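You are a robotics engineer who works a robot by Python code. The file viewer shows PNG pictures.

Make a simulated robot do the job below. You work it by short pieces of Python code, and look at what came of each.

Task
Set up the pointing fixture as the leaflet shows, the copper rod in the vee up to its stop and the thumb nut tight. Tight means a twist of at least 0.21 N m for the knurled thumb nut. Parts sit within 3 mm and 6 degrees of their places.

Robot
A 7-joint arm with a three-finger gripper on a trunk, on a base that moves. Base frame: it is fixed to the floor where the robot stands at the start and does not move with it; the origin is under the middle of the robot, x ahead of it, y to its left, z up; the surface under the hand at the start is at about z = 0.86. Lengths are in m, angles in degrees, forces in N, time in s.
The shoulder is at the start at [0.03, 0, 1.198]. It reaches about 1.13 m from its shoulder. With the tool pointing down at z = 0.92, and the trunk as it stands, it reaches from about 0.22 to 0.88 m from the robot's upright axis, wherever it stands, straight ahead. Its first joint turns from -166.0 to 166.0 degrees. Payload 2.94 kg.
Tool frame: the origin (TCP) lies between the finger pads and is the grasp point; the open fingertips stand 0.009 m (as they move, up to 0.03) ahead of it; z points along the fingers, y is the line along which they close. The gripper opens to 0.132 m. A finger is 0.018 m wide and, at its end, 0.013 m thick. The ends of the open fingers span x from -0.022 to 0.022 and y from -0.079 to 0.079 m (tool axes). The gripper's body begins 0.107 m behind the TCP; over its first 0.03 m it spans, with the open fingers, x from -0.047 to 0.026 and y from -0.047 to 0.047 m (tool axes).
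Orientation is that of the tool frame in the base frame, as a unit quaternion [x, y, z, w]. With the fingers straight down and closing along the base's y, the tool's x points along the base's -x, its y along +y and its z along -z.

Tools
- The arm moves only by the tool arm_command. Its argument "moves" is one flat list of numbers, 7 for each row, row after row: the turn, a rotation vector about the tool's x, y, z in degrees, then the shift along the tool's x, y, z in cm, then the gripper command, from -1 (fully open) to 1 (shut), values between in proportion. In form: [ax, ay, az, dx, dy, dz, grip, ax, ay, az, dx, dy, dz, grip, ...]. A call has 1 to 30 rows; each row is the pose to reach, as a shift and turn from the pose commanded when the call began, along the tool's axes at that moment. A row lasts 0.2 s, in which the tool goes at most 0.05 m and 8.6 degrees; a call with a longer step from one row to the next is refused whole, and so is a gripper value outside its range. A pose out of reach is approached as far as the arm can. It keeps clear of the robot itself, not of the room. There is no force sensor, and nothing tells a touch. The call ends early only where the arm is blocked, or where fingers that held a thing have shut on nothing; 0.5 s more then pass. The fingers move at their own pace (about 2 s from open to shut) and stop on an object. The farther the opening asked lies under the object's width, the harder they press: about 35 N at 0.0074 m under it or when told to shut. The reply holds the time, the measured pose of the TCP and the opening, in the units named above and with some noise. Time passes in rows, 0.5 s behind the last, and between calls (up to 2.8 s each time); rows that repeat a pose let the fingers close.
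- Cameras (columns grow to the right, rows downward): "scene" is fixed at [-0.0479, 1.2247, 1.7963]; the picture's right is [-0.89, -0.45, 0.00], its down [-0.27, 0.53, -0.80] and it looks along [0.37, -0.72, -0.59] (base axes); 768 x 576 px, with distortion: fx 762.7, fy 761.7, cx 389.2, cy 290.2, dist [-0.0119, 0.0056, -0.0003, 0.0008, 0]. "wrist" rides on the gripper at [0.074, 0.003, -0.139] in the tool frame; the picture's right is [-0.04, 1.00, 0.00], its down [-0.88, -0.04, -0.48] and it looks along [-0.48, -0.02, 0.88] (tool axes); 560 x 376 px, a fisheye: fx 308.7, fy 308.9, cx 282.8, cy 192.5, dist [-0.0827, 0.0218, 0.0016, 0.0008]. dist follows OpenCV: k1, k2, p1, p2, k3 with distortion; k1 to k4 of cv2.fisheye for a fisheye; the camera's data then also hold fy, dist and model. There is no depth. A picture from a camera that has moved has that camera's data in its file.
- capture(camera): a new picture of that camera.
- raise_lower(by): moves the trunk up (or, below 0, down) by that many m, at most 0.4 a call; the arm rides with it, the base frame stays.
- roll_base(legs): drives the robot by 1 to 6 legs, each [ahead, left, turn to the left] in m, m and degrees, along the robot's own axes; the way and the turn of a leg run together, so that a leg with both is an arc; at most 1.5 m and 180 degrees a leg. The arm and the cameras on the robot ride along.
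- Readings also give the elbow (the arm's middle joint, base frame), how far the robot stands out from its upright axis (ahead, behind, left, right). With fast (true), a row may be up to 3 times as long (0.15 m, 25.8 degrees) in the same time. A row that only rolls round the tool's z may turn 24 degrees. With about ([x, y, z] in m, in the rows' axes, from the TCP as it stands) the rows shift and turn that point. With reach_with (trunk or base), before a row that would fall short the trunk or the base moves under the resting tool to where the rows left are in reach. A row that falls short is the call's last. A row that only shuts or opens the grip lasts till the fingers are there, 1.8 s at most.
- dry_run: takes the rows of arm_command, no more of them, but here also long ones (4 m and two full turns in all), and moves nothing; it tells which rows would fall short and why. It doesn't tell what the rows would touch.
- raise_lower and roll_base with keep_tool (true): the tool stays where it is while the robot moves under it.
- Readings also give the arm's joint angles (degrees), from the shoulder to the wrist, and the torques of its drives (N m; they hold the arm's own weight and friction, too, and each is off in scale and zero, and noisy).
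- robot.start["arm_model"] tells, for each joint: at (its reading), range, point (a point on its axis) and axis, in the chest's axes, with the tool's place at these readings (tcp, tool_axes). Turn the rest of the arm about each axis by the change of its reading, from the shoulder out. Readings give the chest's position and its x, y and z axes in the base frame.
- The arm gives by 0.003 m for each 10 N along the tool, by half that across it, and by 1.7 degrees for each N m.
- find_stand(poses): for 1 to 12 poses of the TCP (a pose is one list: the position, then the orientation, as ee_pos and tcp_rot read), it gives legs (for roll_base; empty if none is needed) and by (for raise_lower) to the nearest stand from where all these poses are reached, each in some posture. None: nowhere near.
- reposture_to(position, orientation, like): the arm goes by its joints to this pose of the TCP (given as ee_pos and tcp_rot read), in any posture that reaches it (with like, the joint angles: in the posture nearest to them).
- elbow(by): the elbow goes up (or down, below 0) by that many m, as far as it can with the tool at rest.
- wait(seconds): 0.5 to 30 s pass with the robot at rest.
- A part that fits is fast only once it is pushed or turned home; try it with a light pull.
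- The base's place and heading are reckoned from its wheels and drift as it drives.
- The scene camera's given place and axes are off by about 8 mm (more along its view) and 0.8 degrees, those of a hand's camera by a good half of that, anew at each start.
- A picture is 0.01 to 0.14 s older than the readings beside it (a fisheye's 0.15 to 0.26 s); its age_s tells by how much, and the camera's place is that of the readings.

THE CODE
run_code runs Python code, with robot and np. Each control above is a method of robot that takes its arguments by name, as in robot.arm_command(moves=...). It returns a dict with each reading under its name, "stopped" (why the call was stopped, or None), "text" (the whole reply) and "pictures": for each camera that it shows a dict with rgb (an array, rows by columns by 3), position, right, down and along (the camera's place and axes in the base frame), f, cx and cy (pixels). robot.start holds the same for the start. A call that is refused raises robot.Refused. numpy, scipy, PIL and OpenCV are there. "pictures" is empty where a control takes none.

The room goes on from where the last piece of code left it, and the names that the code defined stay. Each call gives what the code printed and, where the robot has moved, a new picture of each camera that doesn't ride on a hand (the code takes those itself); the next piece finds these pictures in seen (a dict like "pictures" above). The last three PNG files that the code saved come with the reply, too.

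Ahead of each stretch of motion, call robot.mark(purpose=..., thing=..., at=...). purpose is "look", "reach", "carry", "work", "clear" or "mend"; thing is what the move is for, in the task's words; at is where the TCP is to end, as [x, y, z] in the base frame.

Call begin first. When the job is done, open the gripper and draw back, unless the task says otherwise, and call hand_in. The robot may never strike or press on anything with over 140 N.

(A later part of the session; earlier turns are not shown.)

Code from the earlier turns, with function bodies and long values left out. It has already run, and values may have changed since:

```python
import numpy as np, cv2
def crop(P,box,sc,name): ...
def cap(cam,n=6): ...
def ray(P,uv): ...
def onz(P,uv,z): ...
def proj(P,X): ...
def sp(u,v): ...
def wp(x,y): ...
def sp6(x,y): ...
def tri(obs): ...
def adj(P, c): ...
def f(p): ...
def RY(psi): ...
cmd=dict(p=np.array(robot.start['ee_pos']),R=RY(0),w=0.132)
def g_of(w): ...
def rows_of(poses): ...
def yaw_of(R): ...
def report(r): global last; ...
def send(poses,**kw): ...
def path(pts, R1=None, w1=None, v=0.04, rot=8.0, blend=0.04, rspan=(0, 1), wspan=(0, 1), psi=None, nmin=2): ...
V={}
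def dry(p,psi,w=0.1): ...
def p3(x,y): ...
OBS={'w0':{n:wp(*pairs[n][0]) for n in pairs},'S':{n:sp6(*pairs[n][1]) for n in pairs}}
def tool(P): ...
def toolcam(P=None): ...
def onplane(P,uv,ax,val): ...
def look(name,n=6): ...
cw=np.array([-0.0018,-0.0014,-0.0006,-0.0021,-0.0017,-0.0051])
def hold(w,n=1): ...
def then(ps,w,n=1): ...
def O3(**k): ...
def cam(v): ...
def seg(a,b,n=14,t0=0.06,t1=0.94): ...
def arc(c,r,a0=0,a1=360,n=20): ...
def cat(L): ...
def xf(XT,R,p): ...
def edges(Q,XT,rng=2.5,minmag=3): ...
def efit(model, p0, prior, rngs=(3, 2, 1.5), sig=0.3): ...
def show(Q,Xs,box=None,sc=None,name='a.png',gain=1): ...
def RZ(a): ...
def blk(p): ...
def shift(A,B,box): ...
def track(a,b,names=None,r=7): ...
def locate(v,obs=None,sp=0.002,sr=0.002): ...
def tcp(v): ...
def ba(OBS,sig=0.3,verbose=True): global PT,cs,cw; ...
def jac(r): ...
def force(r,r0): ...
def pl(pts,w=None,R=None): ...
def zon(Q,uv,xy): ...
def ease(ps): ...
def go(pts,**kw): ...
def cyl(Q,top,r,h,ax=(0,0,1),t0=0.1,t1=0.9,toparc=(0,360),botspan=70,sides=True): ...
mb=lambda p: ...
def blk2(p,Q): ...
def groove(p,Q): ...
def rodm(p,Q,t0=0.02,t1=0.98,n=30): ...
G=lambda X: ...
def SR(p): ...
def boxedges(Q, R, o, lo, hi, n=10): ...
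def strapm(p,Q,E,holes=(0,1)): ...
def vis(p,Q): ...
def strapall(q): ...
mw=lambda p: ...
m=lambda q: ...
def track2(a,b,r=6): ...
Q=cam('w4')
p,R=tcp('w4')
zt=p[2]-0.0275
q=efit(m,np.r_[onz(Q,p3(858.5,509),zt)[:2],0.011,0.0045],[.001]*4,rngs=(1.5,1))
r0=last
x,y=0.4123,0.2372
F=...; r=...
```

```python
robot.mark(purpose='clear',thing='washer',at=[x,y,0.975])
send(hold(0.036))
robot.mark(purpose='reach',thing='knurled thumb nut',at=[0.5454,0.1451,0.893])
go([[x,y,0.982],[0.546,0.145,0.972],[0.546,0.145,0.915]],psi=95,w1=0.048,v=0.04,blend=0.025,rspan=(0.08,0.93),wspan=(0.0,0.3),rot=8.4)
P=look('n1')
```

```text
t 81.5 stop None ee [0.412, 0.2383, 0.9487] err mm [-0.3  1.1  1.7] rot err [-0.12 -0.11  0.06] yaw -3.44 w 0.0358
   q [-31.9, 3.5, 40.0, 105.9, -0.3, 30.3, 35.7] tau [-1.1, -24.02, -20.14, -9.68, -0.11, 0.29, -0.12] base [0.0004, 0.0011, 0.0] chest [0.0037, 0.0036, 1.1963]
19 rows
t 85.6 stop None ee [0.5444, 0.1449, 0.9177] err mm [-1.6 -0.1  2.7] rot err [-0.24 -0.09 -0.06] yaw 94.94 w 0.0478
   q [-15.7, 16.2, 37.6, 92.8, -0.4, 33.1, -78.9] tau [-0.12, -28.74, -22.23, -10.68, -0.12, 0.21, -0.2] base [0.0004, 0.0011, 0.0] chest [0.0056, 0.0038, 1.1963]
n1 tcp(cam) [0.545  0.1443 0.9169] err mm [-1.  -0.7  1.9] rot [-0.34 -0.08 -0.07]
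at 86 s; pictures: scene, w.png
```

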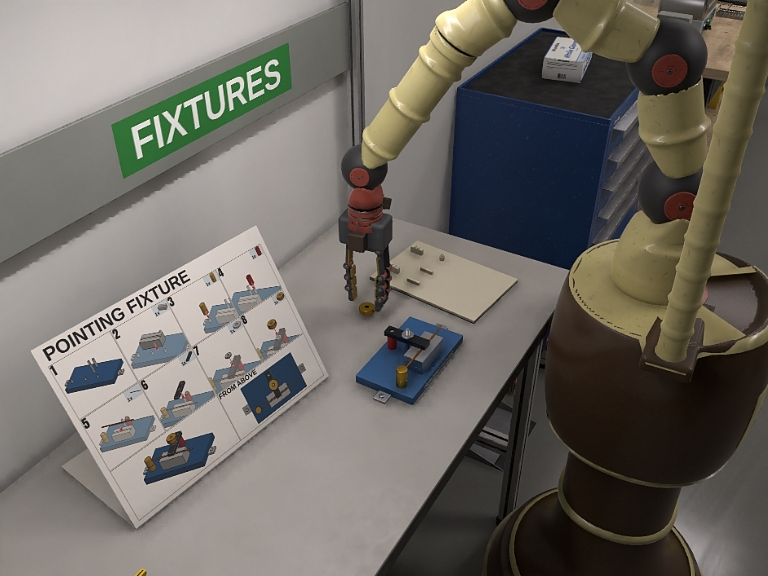

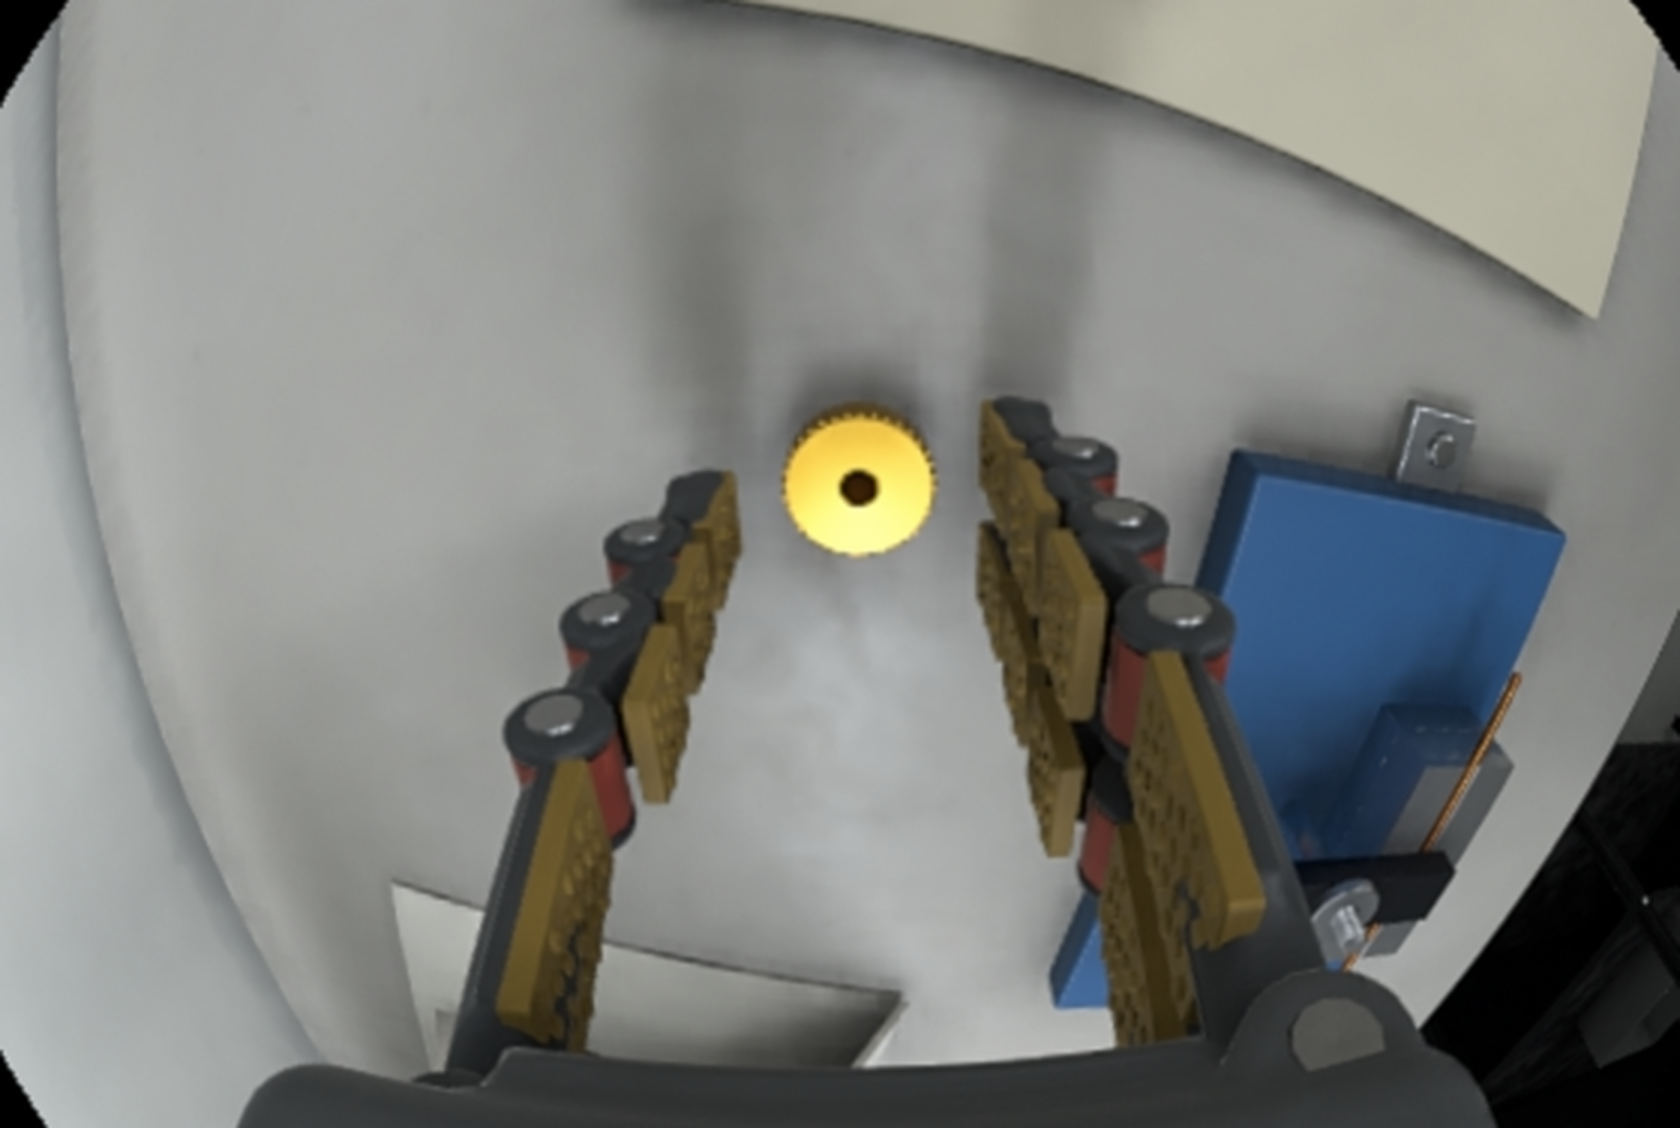

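```python
OBS['n1']=O3(nut=(859,487.5),pFm=(1259,473),pNm=(1565,536),pFp=(1056,1007),bolt1=(1446,452))
locate('n1',sp=0.001);p,R=tcp('n1')
Qs=[cam(v) for v in('n1','v6','v8','v9','b3','c3')]
mn=lambda q:[(Q,cat([cyl(Q,q[:3],q[3],q[4],toparc=(80,280),sides=False,botspan=80),arc(q[:3],q[5])])) for Q in Qs]
pn=efit(mn,np.r_[PT['nut'],0.016,0.010,0.004],[.002]*6,rngs=(2,1.5))
show(Qs[3],[mn(pn)[3][1][0]])
c=onz(cam('n1'),OBS['n1']['nut'],pn[2]);d=np.array([c[0],c[1],pn[2]+0.0185])-p;print(c,d)
assert np.linalg.norm(d[:2])<0.003 and abs(pn[2]-0.8742)<0.0015
r0=last;a=cmd['p'].copy()
robot.mark(purpose='reach',thing='knurled thumb nut',at=[float(v) for v in p+d])
r=send(then(pl([a+d*[.7,.7,.3],a+d*[1,1,.7],a+d*[1,1,.94],a+d],w=0.044),0.022));force(r,r0)
P=look('n2')
```

```text
n1 tcp [0.5459 0.1446 0.9161] vs cmd mm [-0.05 -0.39  1.12] rot [-0.28 -0.15 -0.11] res 0.6337498559607582
fit [0.5456 0.1453 0.874  0.0157 0.0107 0.0039] sd [0.     0.     0.0001 0.     0.0001 0.    ] med res px 0.19 n 273
a.png box (177, 294, 238, 350) sc 12
[0.5457 0.1453 0.874 ] [-0.0003  0.0007 -0.0236]
t 87.7 stop None ee [0.5463, 0.1456, 0.8934] err mm [ 0.6 -0.1  2. ] rot err [-0.09  0.24  0.11] yaw 95.11 w 0.0307
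   q [-15.7, 18.4, 38.5, 91.8, -0.1, 31.2, -79.3] tau [-1.34, -29.85, -22.03, -9.72, -0.14, 0.25, -0.11] base [0.0004, 0.0011, 0.0] chest [0.0059, 0.0037, 1.1963]
   force on tool [ 1.8 -0.9 -0.8] moment [0.19 0.32 0.07]
n2 tcp(cam) [0.5467 0.1452 0.8923] err mm [ 1.  -0.5  0.9] rot [-0.24  0.22 -0.06]
at 88 s; pictures: scene, a.png, w.png
```

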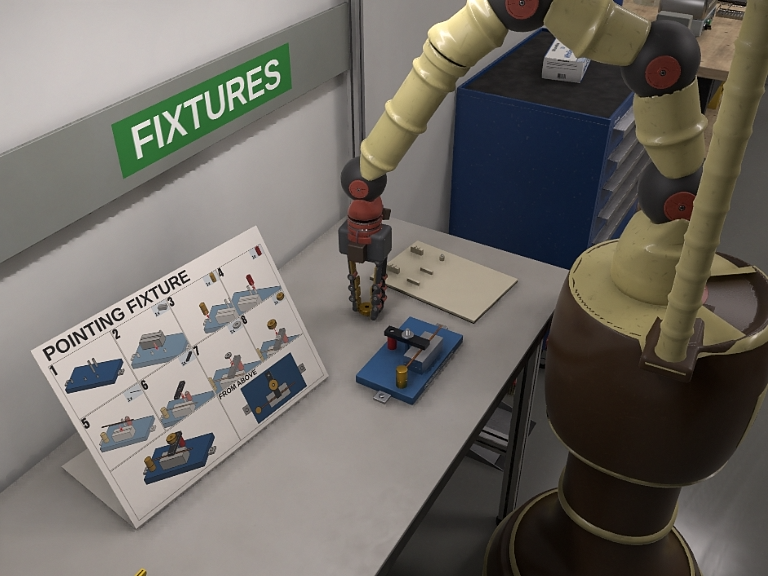

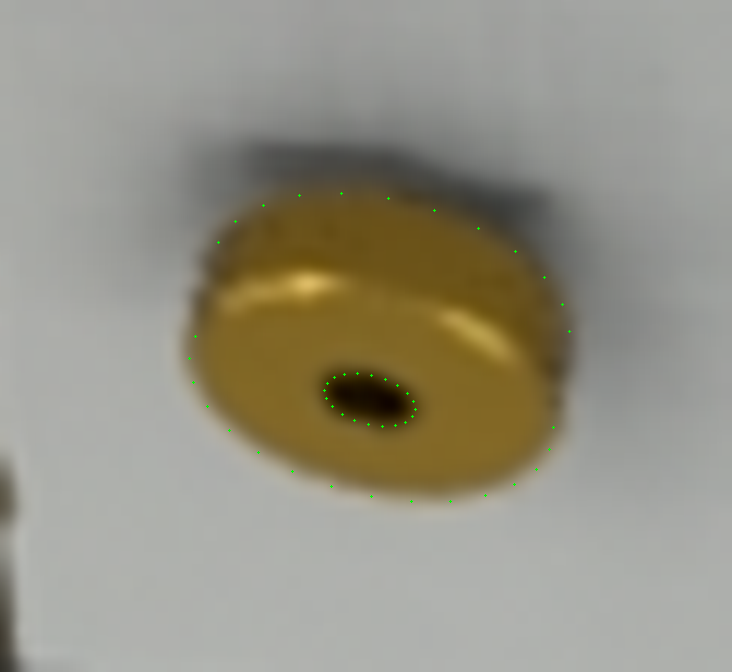

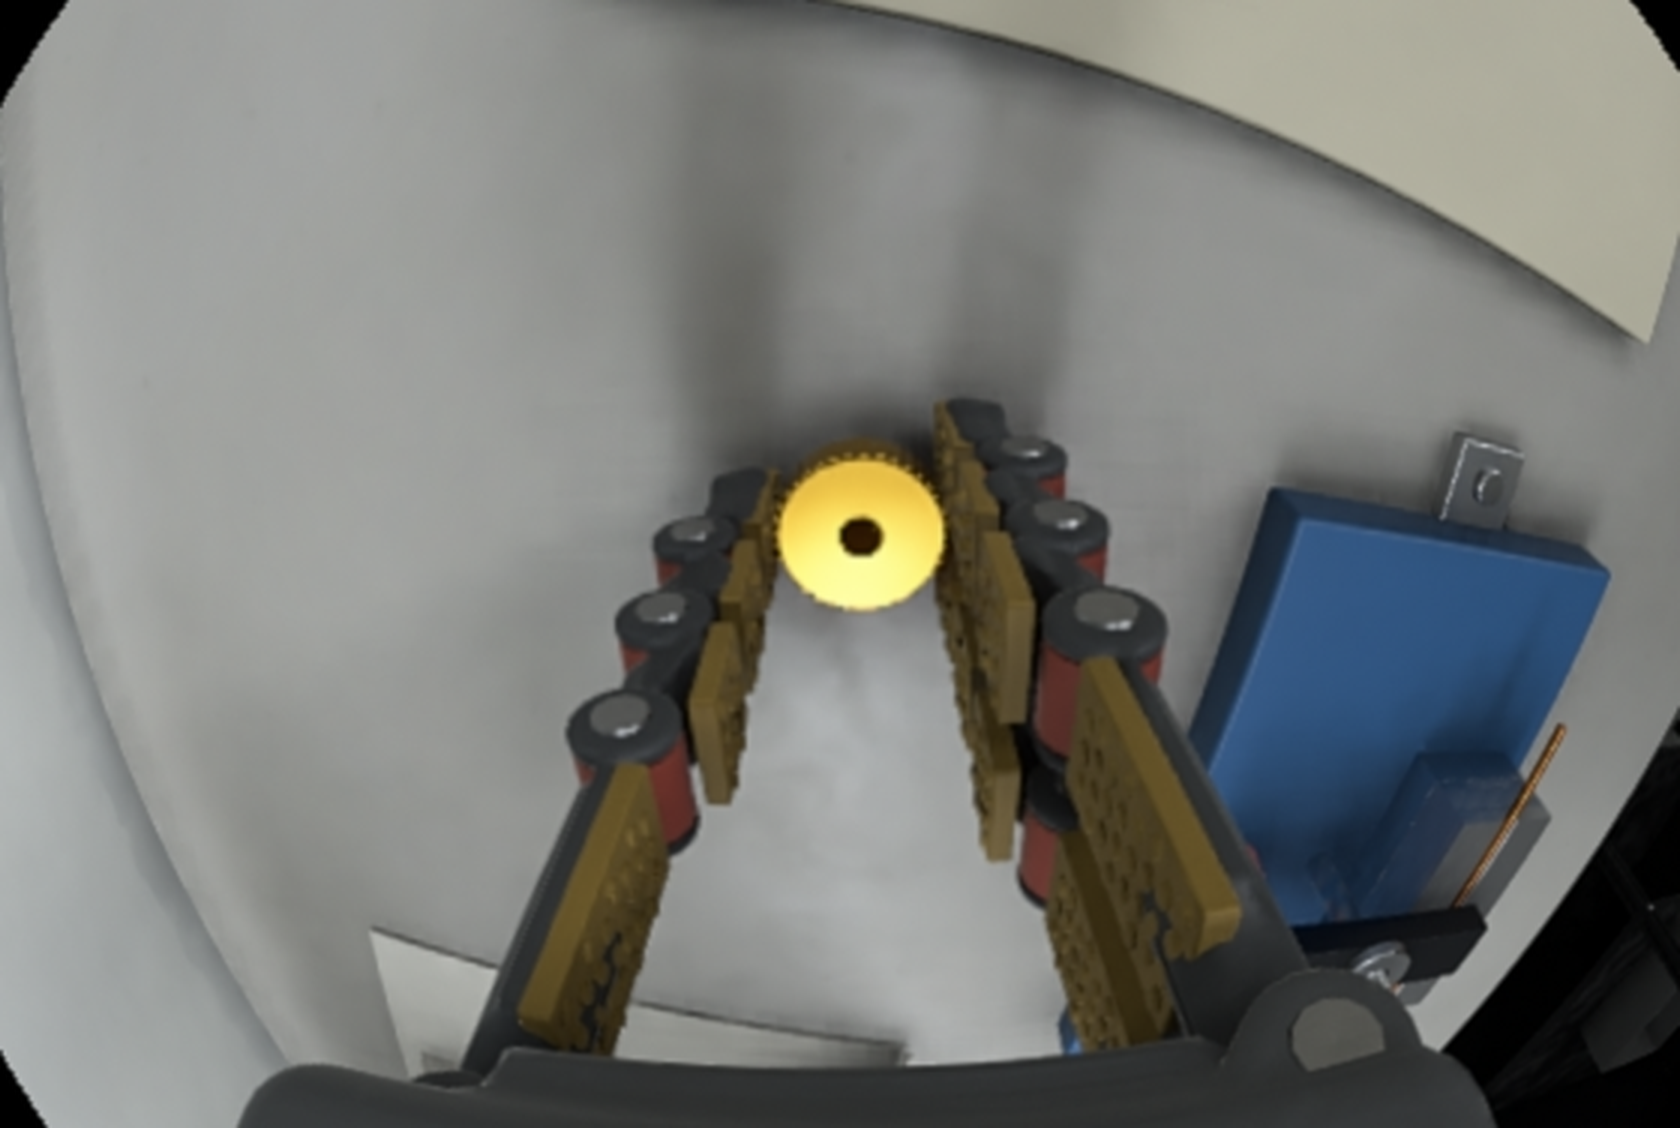

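```python
OBS['n2']=O3(pFm=(1304,515),pNm=(1610,575),bolt1=(1492,487));locate('n2',sp=0.001)
T=toolcam();print(onplane(T,p3(861,537),0,0),onplane(T,p3(861,537),2,0.0185))
a=cmd['p'].copy()
ps=ease(path([[a[0],a[1],0.99],[0.4124,0.2376,0.99],[0.4124,0.2376,0.9695]],psi=195,v=0.04,blend=0.035,rspan=(0.04,0.94),rot=8.4))
print(len(ps),robot.dry_run(moves=rows_of(ps))['text'])
robot.mark(purpose='carry',thing='knurled thumb nut',at=[0.4122,0.2382,0.965])
send(ps)
P=look('n3');V['Sn3']=cap('scene',4);crop(V['Sn3'],(370,295,460,385),10,'b.png');print(last['text'])
```

```text
n2 tcp [0.5472 0.1452 0.8929] vs cmd mm [ 1.48 -0.5   1.44] rot [-0.24  0.15  0.15] res 0.7809058007258045
[0.     0.0006 0.0165] [-0.001   0.0006  0.0185]
18 every row is in reach
t 91.6 stop None ee [0.4115, 0.2363, 0.9716] err mm [-0.9 -1.3  2.1] rot err [ 0.    0.   -0.05] yaw -165.05 w 0.0307
   q [-31.9, 1.6, 38.6, 106.5, 0.0, 33.0, -163.1] tau [-1.26, -23.26, -20.51, -11.79, -0.07, 0.12, -0.09] base [0.0004, 0.0011, 0.0] chest [0.0037, 0.0025, 1.1974]
n3 tcp(cam) [0.4129 0.238  0.9711] err mm [0.5 0.4 1.6] rot [-0.   -0.01 -0.1 ]
time: 91.6
ee_pos: [0.4115, 0.2363, 0.9716]
tcp_rot: [0.991, 0.13, 0.0, 0.0]
gripper_width: 0.0307
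joint angles: [-31.9, 1.6, 38.6, 106.5, 0.0, 33.0, -163.1]
joint torques: [-1.26, -23.26, -20.51, -11.79, -0.07, 0.12, -0.09]
elbow: [0.1831, 0.0944, 1.566]
joints allow a turn about the tool's z of: [330.0, -10.0]
trunk travel left (down, up): [-0.262, 0.278]
robot x, y, heading: [0.0004, 0.0011, 0.0]
stands out: [0.505, 0.27, 0.3, 0.27]
chest position: [0.0037, 0.0025, 1.1974]
chest axes: [[1.0, 0.0, -0.0031], [0.0, 1.0, -0.0026], [0.0031, 0.0026, 1.0]]
at 92 s; pictures: scene, w.png, b.png
```

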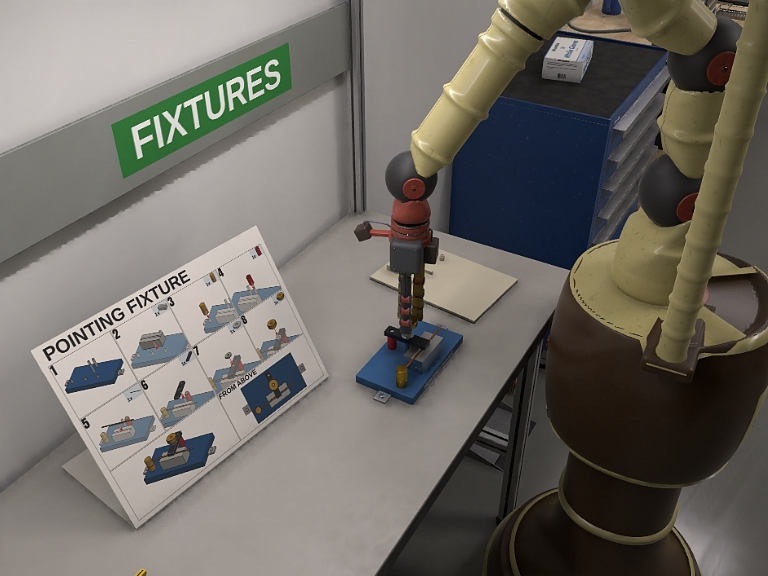

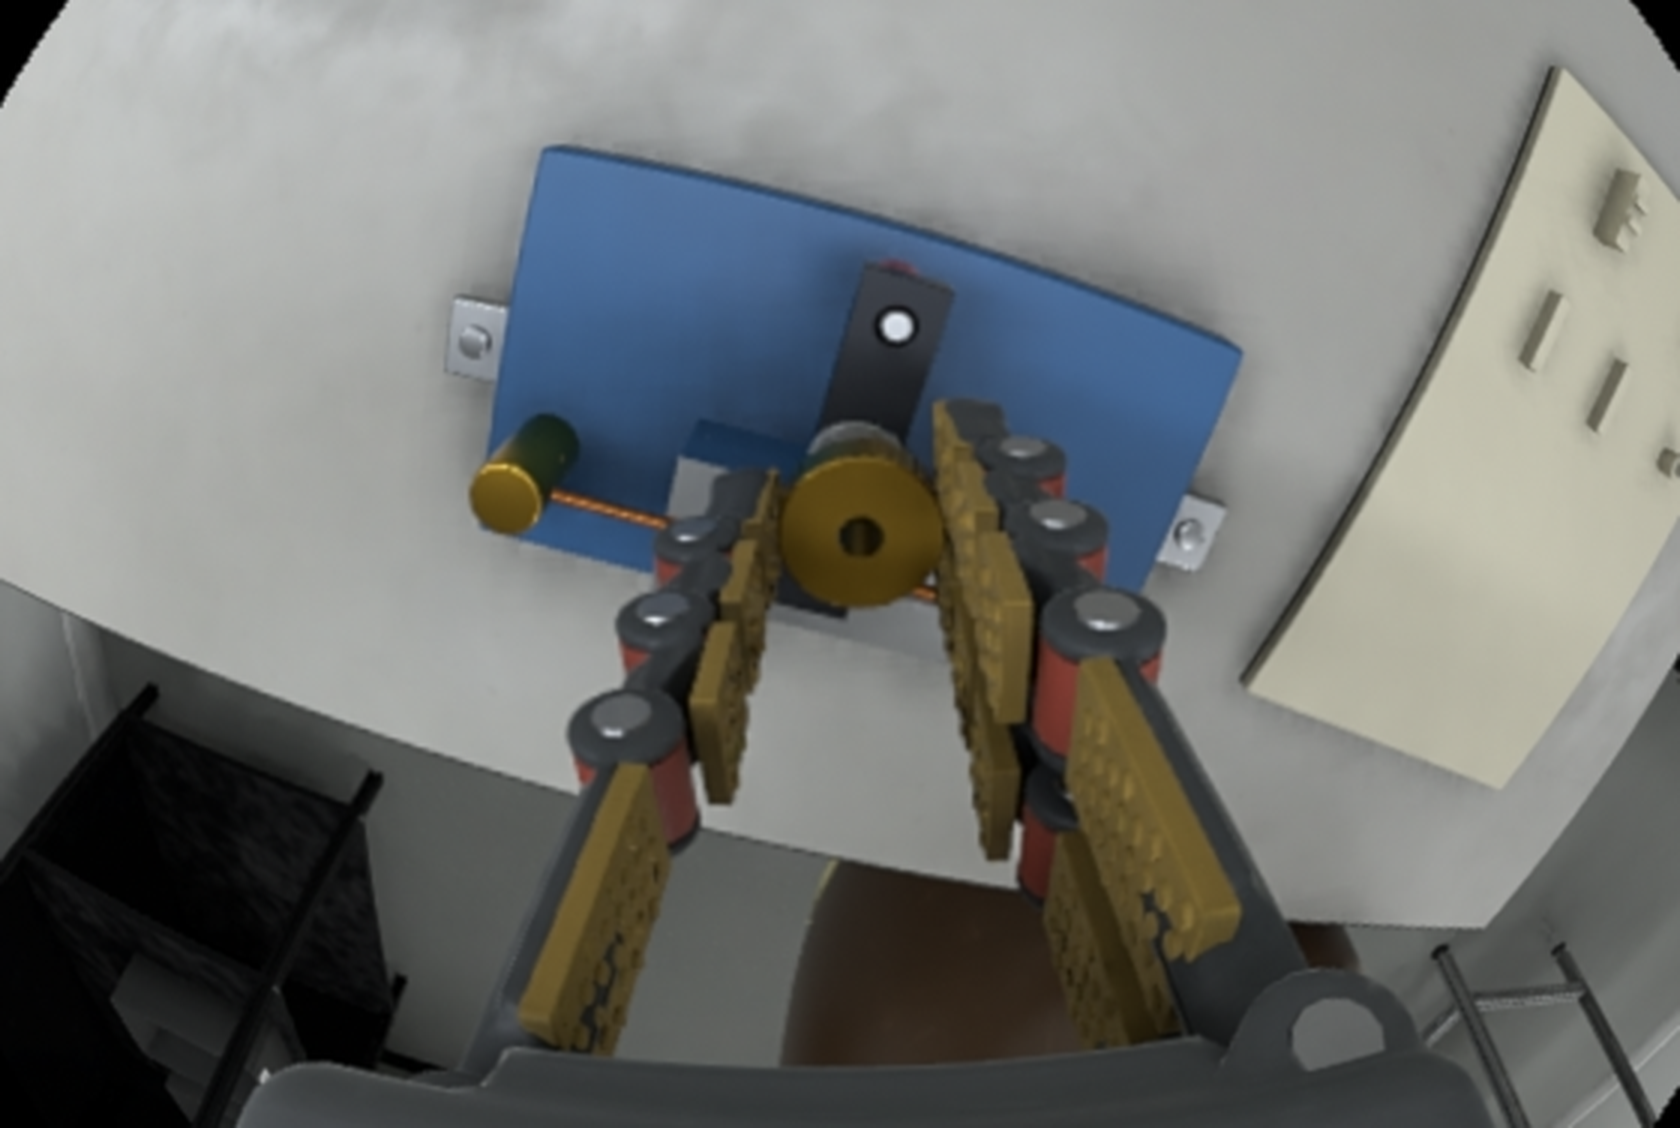

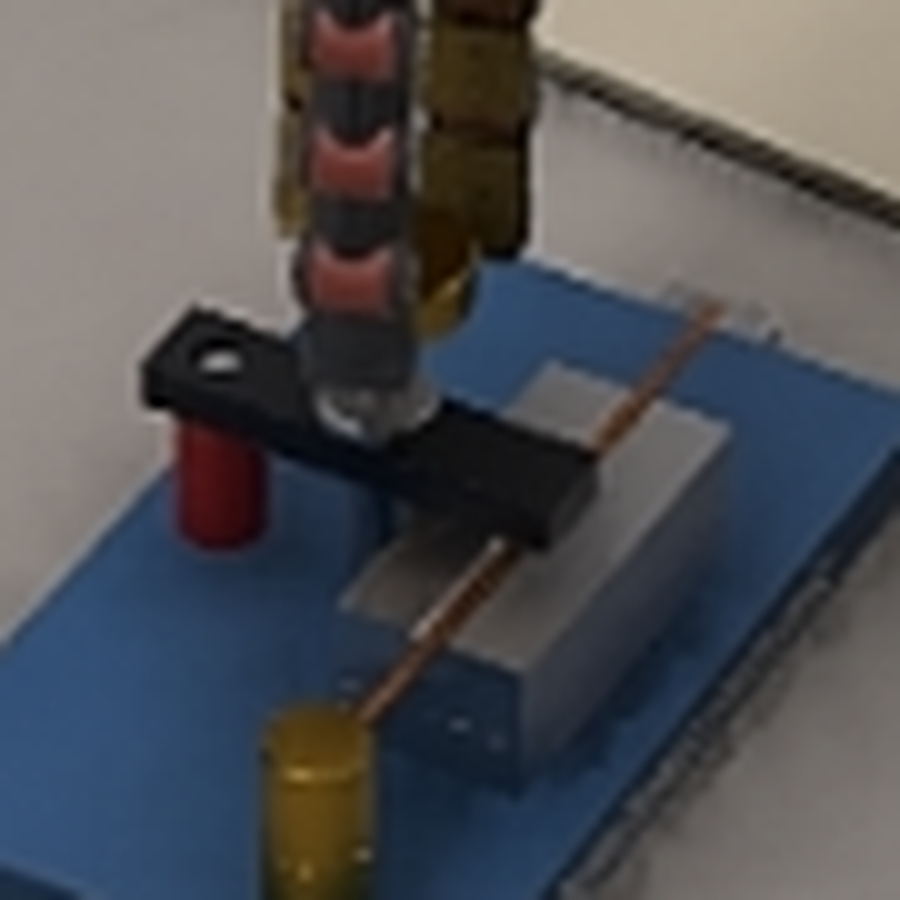

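```python
OBS['n3']=O3(pFp=(542,150),pFm=(1243,353),bolt1=(472,343),bolt2=(1190,535),heel=(897,326.5),matB=(1561,67),matC=(1500,788))
locate('n3');Q=cam('n3');p,R=tcp('n3')
Q2=cam('n2');p2,R2=tcp('n2')
m=lambda q:[(Q2,cat([arc(q[:3],0.0155,-200,20,30),arc(q[:3],0.0039)]))]
Q1=cam('n1')
q1=efit(lambda q:[(Q1,cat([arc([q[0],q[1],0.874],q[2],0,360,60)]))],[0.5456,0.1453,0.0155],[.002]*3)
q2=efit(lambda q:[(Q2,cat([arc(q[:3],q1[2],0,360,60)]))],p2+R2@[-0.001,0.0006,0.0185],[.002]*3)
print('in tool',R2.T@(q2[:3]-p2))
for zt in(0.0165,0.0185,0.019):
    c=onz(Q,p3(861,537),p[2]-zt);print(zt,c,PT['stud'][:2]-c[:2])
```

```text
n3 tcp [0.4129 0.2381 0.9724] vs cmd mm [0.53 0.55 2.93] rot [ 0.01 -0.03 -0.28] res 239.3747724247343
fit [0.5456 0.1456 0.0156] sd [0. 0. 0.] med res px 0.12 n 60
fit [0.5464 0.146  0.8747] sd [0.     0.0001 0.0003] med res px 0.1 n 60
in tool [-0.001   0.0007  0.0182]
0.0165 [0.4131 0.2375 0.9559] [-0.0009  0.0007]
0.0185 [0.4121 0.2373 0.9539] [0.0001 0.0009]
0.019 [0.4119 0.2373 0.9534] [0.0003 0.001 ]
at 92 s; pictures: none, as the robot has not moved
```

```python
OBS['n3']=O3(pFp=(542,150),pFm=(1243,353),bolt2=(472,343),bolt1=(1190,535),heel=(897,326.5),matB=(1561,67),matC=(1500,788))
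locate('n3');Q=cam('n3');p,R=tcp('n3')
print({n:np.round(proj(Q,PT[n])[0]-OBS['n3'][n],1) for n in OBS['n3']})
for zt in(0.017,0.0182,0.019):
    c=onz(Q,p3(861,537),p[2]-zt);print(zt,c,PT['stud'][:2]-c[:2])
```

```text
n3 tcp [0.4126 0.238  0.9719] vs cmd mm [0.22 0.4  2.42] rot [-0.01 -0.04 -0.2 ] res 0.7219407032512885
{'pFp': array([-0.1, -0.2]), 'pFm': array([-0.2, -0.2]), 'bolt2': array([0.2, 0.7]), 'bolt1': array([0.1, 0.5]), 'heel': array([-0.1, -0.4]), 'matB': array([0.4, 0.7]), 'matC': array([-0.1, -0.4])}
0.017 [0.4125 0.2373 0.9549] [-0.0004  0.0009]
0.0182 [0.412  0.2372 0.9537] [0.0002 0.001 ]
0.019 [0.4116 0.2371 0.9529] [0.0006 0.0011]
at 92 s; pictures: none, as the robot has not moved
```

```python
r0=last;x,y=0.4125,0.2385
r=send(pl([[x,y,z] for z in(0.968,0.966,0.964,0.9625,0.962)]));F=force(r,r0)
P=look('n4');OBS['n4']=track2('n3','n4');print(list(OBS['n4']));locate('n4')
print(shift(V['n3'],V['n4'],(275,168,299,192)))
```

```text
t 92.7 stop None ee [0.411, 0.2373, 0.9658] err mm [-1.5 -1.2  3.8] rot err [ 0.01 -0.11 -0.18] yaw -165.18 w 0.0307
   q [-32.1, 2.3, 39.0, 106.2, -0.1, 32.2, -162.8] tau [-2.48, -25.06, -19.91, -10.87, -0.29, 0.24, -0.09] base [0.0004, 0.0011, 0.0] chest [0.0041, 0.0024, 1.1974]
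   force on tool [ 2.1  0.2 -1.1] moment [ 0.13  0.42 -0.02]
n4 tcp(cam) [0.412  0.2391 0.9651] err mm [-0.5  0.6  3.1] rot [ 0.02 -0.17 -0.04]
['pFp', 'pFm', 'bolt1', 'heel', 'matB', 'matC']
n4 tcp [0.413  0.2398 0.965 ] vs cmd mm [0.5  1.25 3.  ] rot [ 0.02 -0.17 -0.23] res 0.8363212021791214
(array([0.098 , 0.1008], dtype=float32), 0.971162487119177)
at 93 s; pictures: scene, w.png
```

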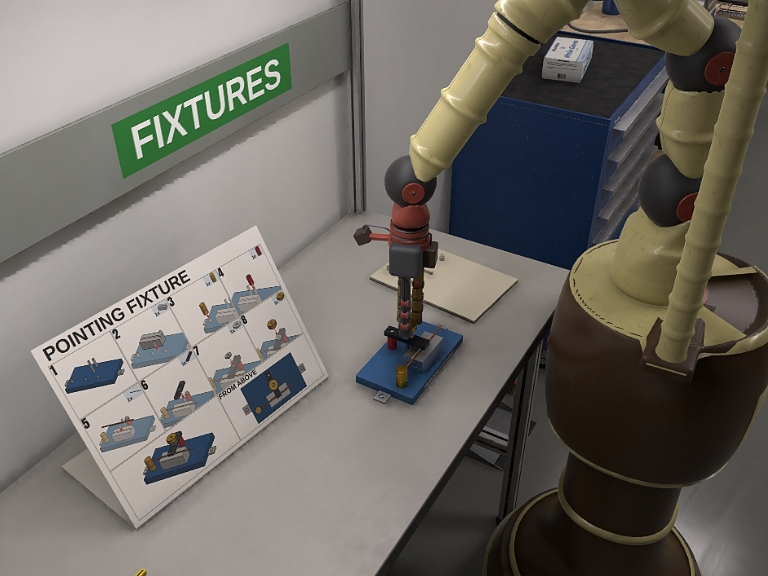

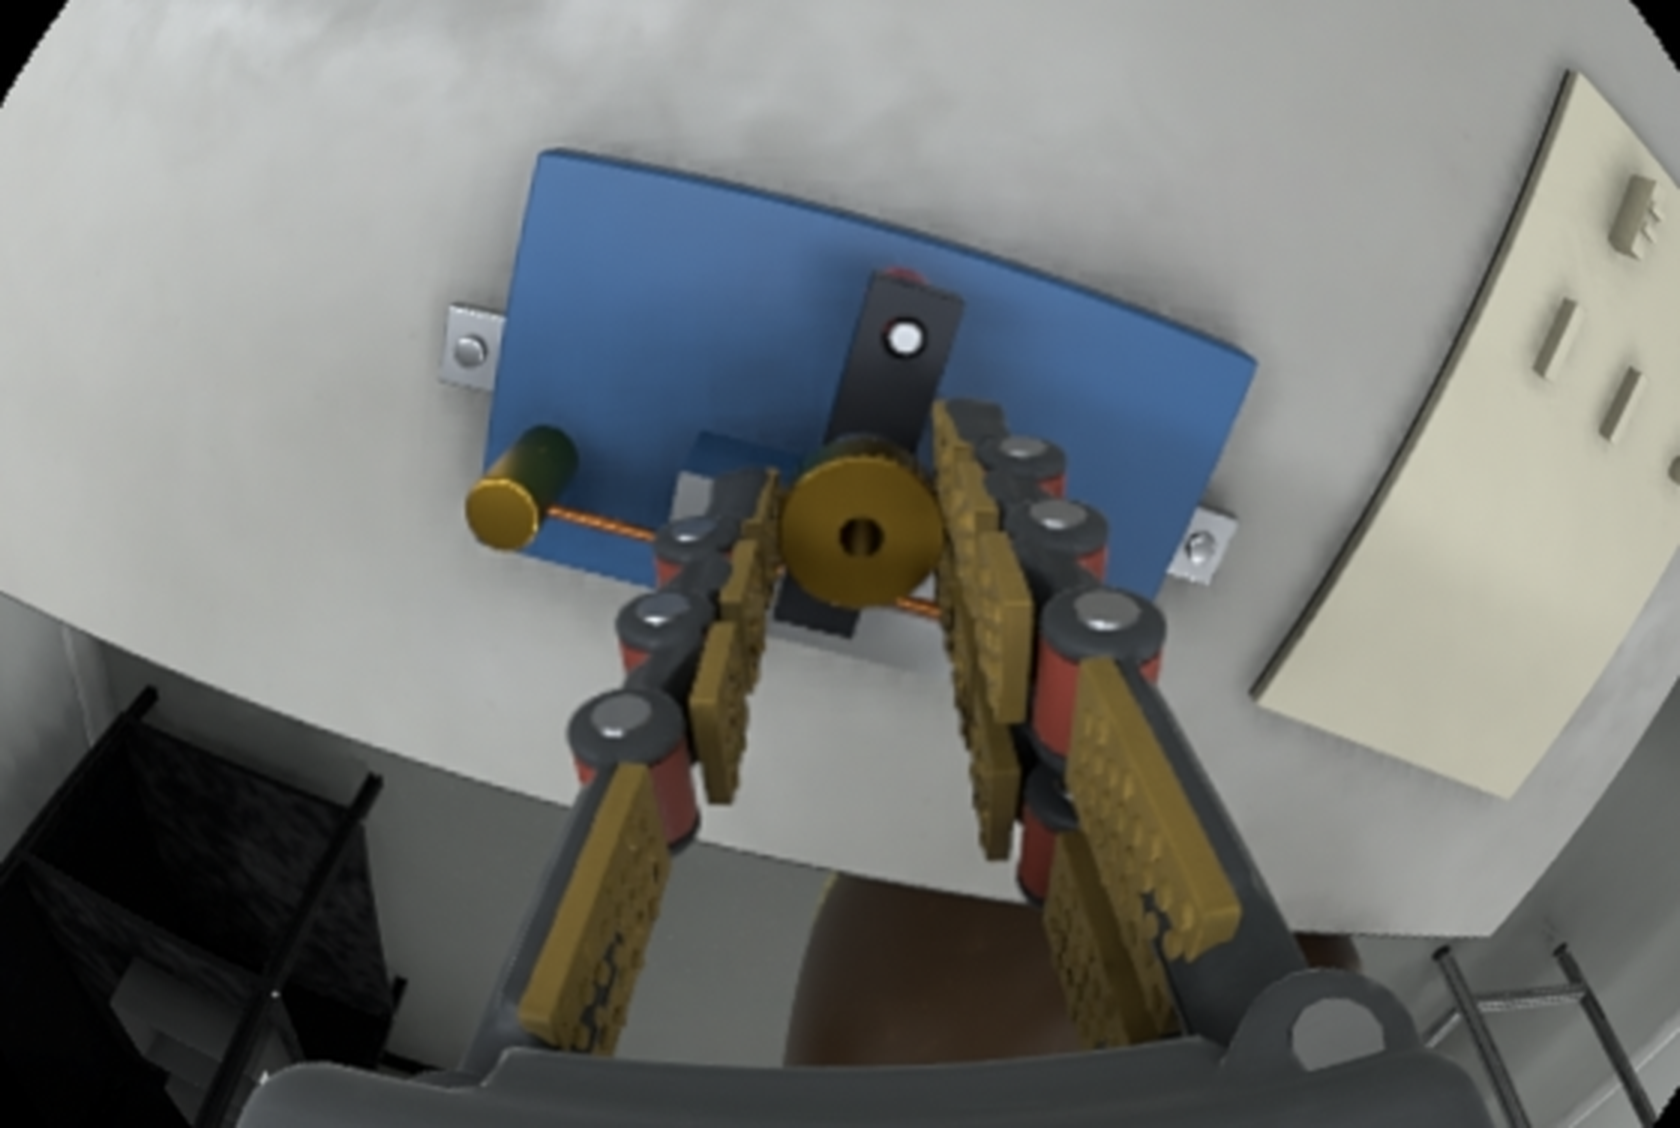

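```python
x,y=0.4123,0.2380
r=send(pl([[x,y,z] for z in(0.9605,0.9592,0.959)]));F=force(r,r0)
P=look('n5');OBS['n5']=track2('n3','n5');print(list(OBS['n5']));locate('n5')
print(shift(V['n3'],V['n5'],(275,168,299,192)))
```

```text
t 93.4 stop None ee [0.4116, 0.2382, 0.9629] err mm [-0.7  0.2  3.9] rot err [-0.11 -0.01 -0.05] yaw -165.05 w 0.0307
   q [-31.9, 2.6, 39.1, 106.1, 0.0, 32.1, -163.0] tau [-0.13, -22.36, -20.06, -11.24, -0.32, 0.13, -0.09] base [0.0004, 0.0011, 0.0] chest [0.0033, 0.0026, 1.1974]
   force on tool [-1.1  1.9  1.5] moment [-0.06 -0.02  0.  ]
n5 tcp(cam) [0.4121 0.2393 0.9631] err mm [-0.2  1.3  4.1] rot [-0.01 -0.14 -0.18]
['pFp', 'pFm', 'bolt1', 'heel', 'matB', 'matC']
n5 tcp [0.413  0.2391 0.9624] vs cmd mm [0.72 1.15 3.38] rot [-0.03 -0.15 -0.23] res 0.7420782756744444
(array([0.2941, 0.9557], dtype=float32), 0.7379312624217755)
at 93 s; pictures: scene, w.png
```

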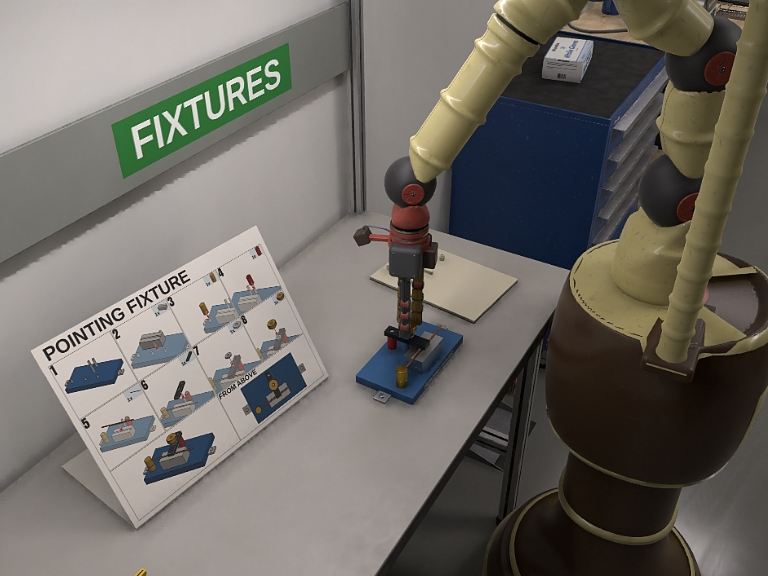

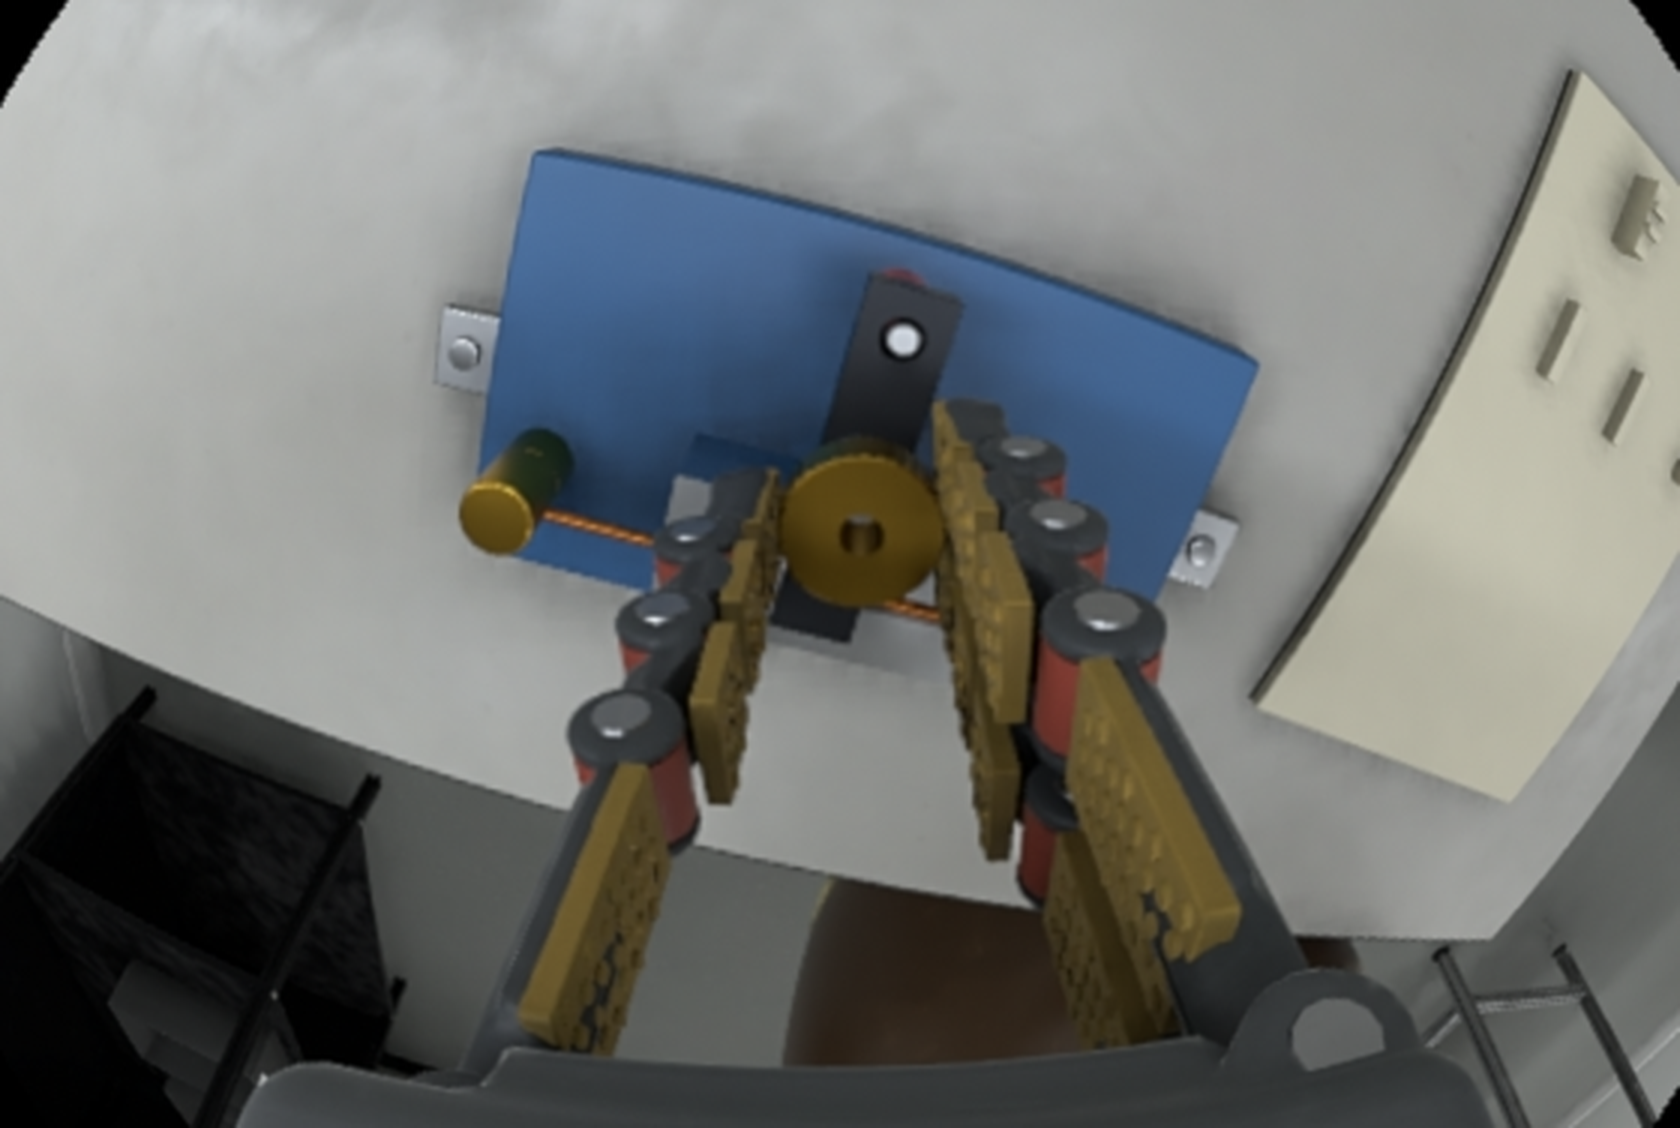

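```python
ecc=np.array([-0.0006,0.0006,0]);PSI=195.
AX=cmd['p']+RY(PSI)@ecc;print(AX)
def turn(dpsi,dz=0,step=22.,w=None,e=None,pre=[],post=None):
    global PSI
    e=ecc if e is None else e
    n=int(np.ceil(abs(dpsi)/step-1e-6));z0=pre[-1][0][2] if pre else cmd['p'][2];ps=list(pre);w=(pre[-1][2] if pre else cmd['w']) if w is None else w
    for i in range(1,n+1):
        R=RY(PSI+dpsi*i/n);p=AX-R@e;p[2]=z0+dz*i/n;ps.append((p,R,w))
    if post is not None: ps=then(ps,post)
    rows=np.array(rows_of(ps)).reshape(-1,7)
    rows[:,:2]=0;rows[:,2]=np.degrees(np.unwrap(np.radians(np.r_[0,rows[:,2]])))[1:]
    r=robot.arm_command(moves=[float(v) for v in rows.ravel()])
    cmd['p']=ps[-1][0].copy();cmd['R']=ps[-1][1].copy();cmd['w']=ps[-1][2];PSI+=dpsi
    report(r)
    if r['stopped']: print(r['text'])
    return r
robot.mark(purpose='work',thing='knurled thumb nut',at=[0.4122,0.2382,0.9565])
try:
    r=turn(-110,dz=-0.0005,pre=pl([[x,y,0.9578]]));force(r,r0)
    P=look('n6')
except robot.Refused as e: print('refused',e)
```

```text
[0.4119 0.2373 0.959 ]
t 95.1 stop None ee [0.4107, 0.2381, 0.963] err mm [-1.7  1.5  5.7] rot err [-0.08  0.08 -0.03] yaw 84.97 w 0.0307
   q [-31.7, 2.7, 39.0, 106.1, 0.3, 32.1, -53.6] tau [-0.12, -20.5, -17.51, -10.02, -0.35, -0.02, -0.11] base [0.0004, 0.0011, 0.0] chest [0.0017, 0.0037, 1.1965]
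   force on tool [-1.4  1.8  7.1] moment [-0.09  0.03 -0.02]
n6 tcp(cam) [0.412  0.238  0.9619] err mm [-0.4  1.4  4.6] rot [-0.03  0.22 -0.05]
at 95 s; pictures: scene, w.png
```

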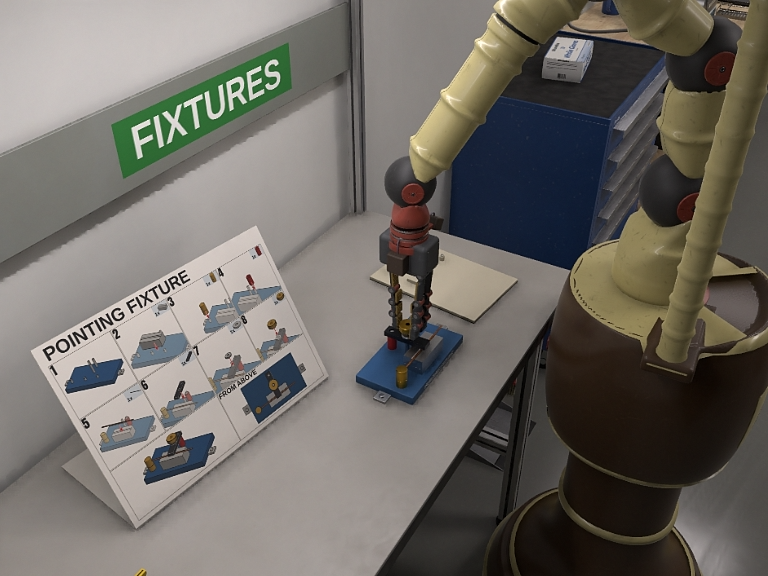

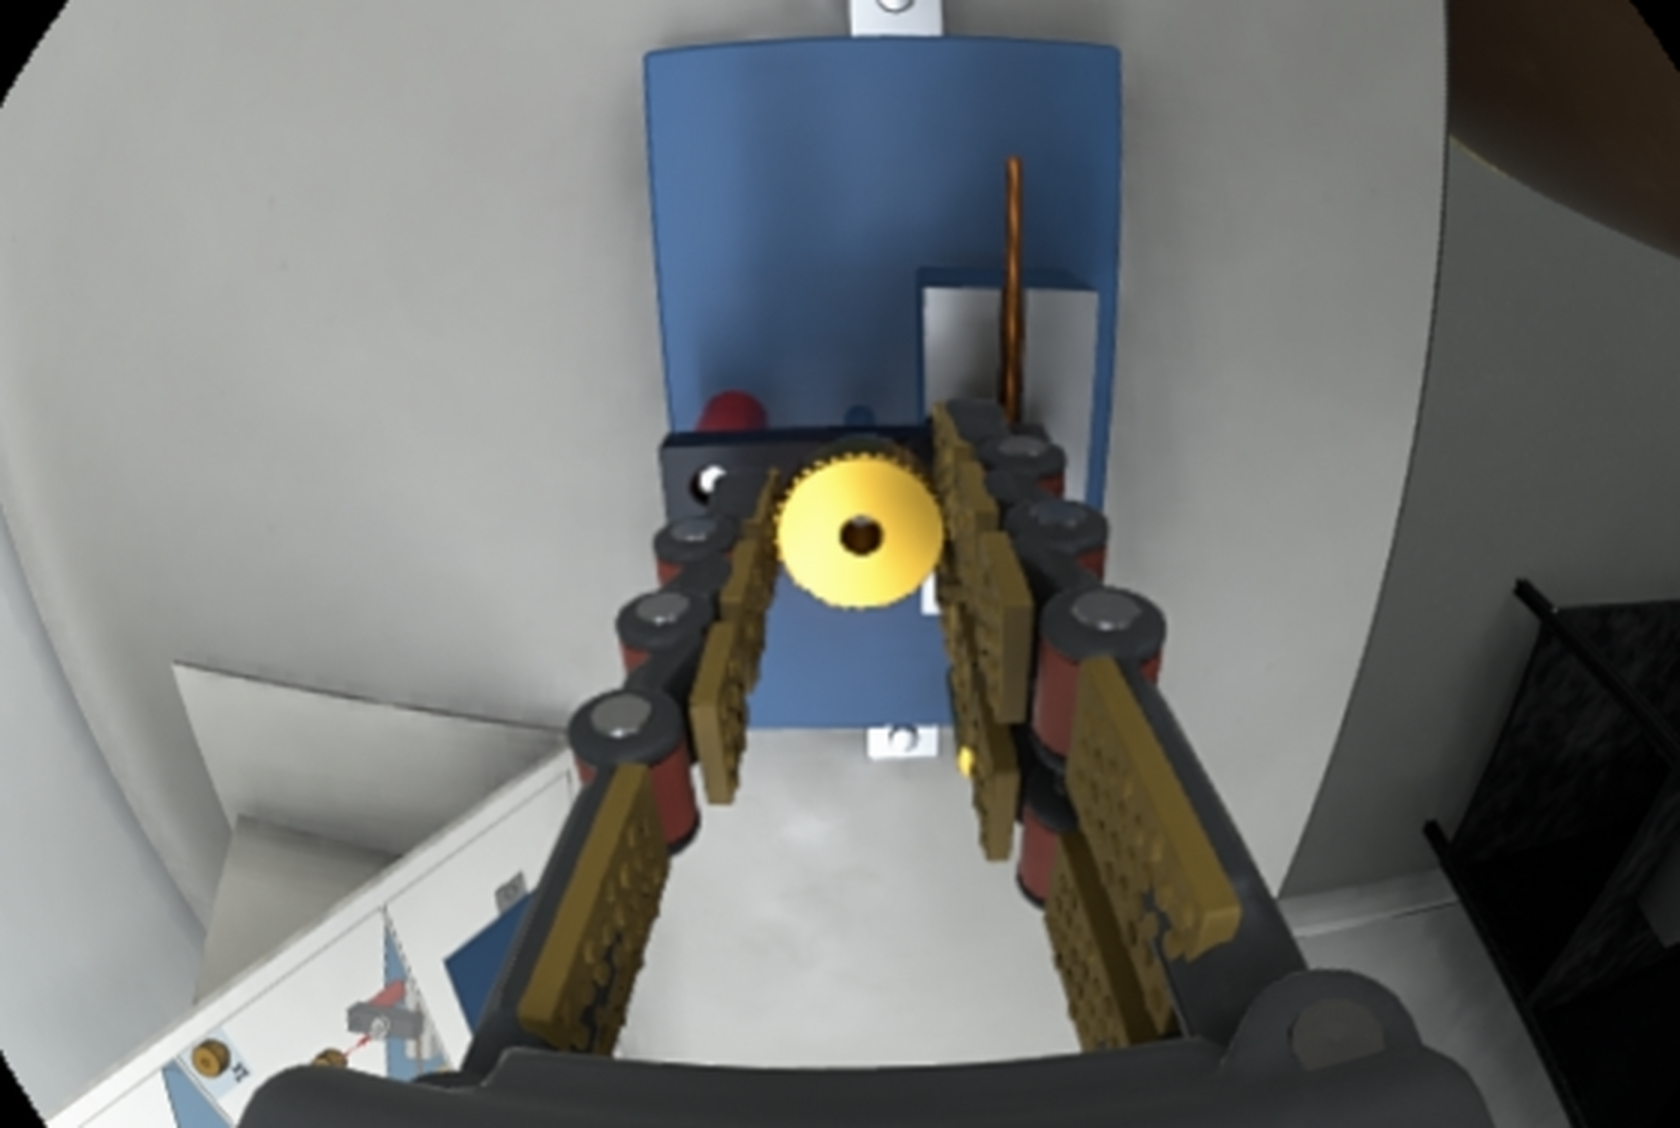

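```python
OBS['n6']=O3(pFm=(644,54),pNm=(1122,48),bolt2=(903,740),heel=(712,479));locate('n6',sp=0.001)
AX[1]+=0.0003
r=turn(-220,dz=-0.0005);force(r,r0)
P=look('n7');V['Sn7']=cap('scene',4);crop(V['Sn7'],(370,295,460,385),10,'b.png')
```

```text
n6 tcp [0.4111 0.2372 0.9614] vs cmd mm [-1.28  0.56  4.06] rot [-0.08 -0.77  2.07] res 1.5671024515242493
t 97.5 stop None ee [0.4105, 0.2383, 0.9627] err mm [-1.4 -0.1  5.9] rot err [0.   0.   0.28] yaw -134.72 w 0.0307
   q [-31.9, 2.9, 38.9, 106.2, 0.0, 31.9, 166.6] tau [0.24, -22.4, -18.9, -10.4, -0.39, -0.14, -0.1] base [0.0004, 0.0011, 0.0] chest [0.0017, 0.0039, 1.1965]
   force on tool [-1.4  2.5  4. ] moment [-0.2   0.15 -0.01]
n7 tcp(cam) [0.4135 0.2382 0.9605] err mm [ 1.6 -0.3  3.7] rot [ 0.08 -0.18  0.35]
at 97 s; pictures: scene, w.png, b.png
```

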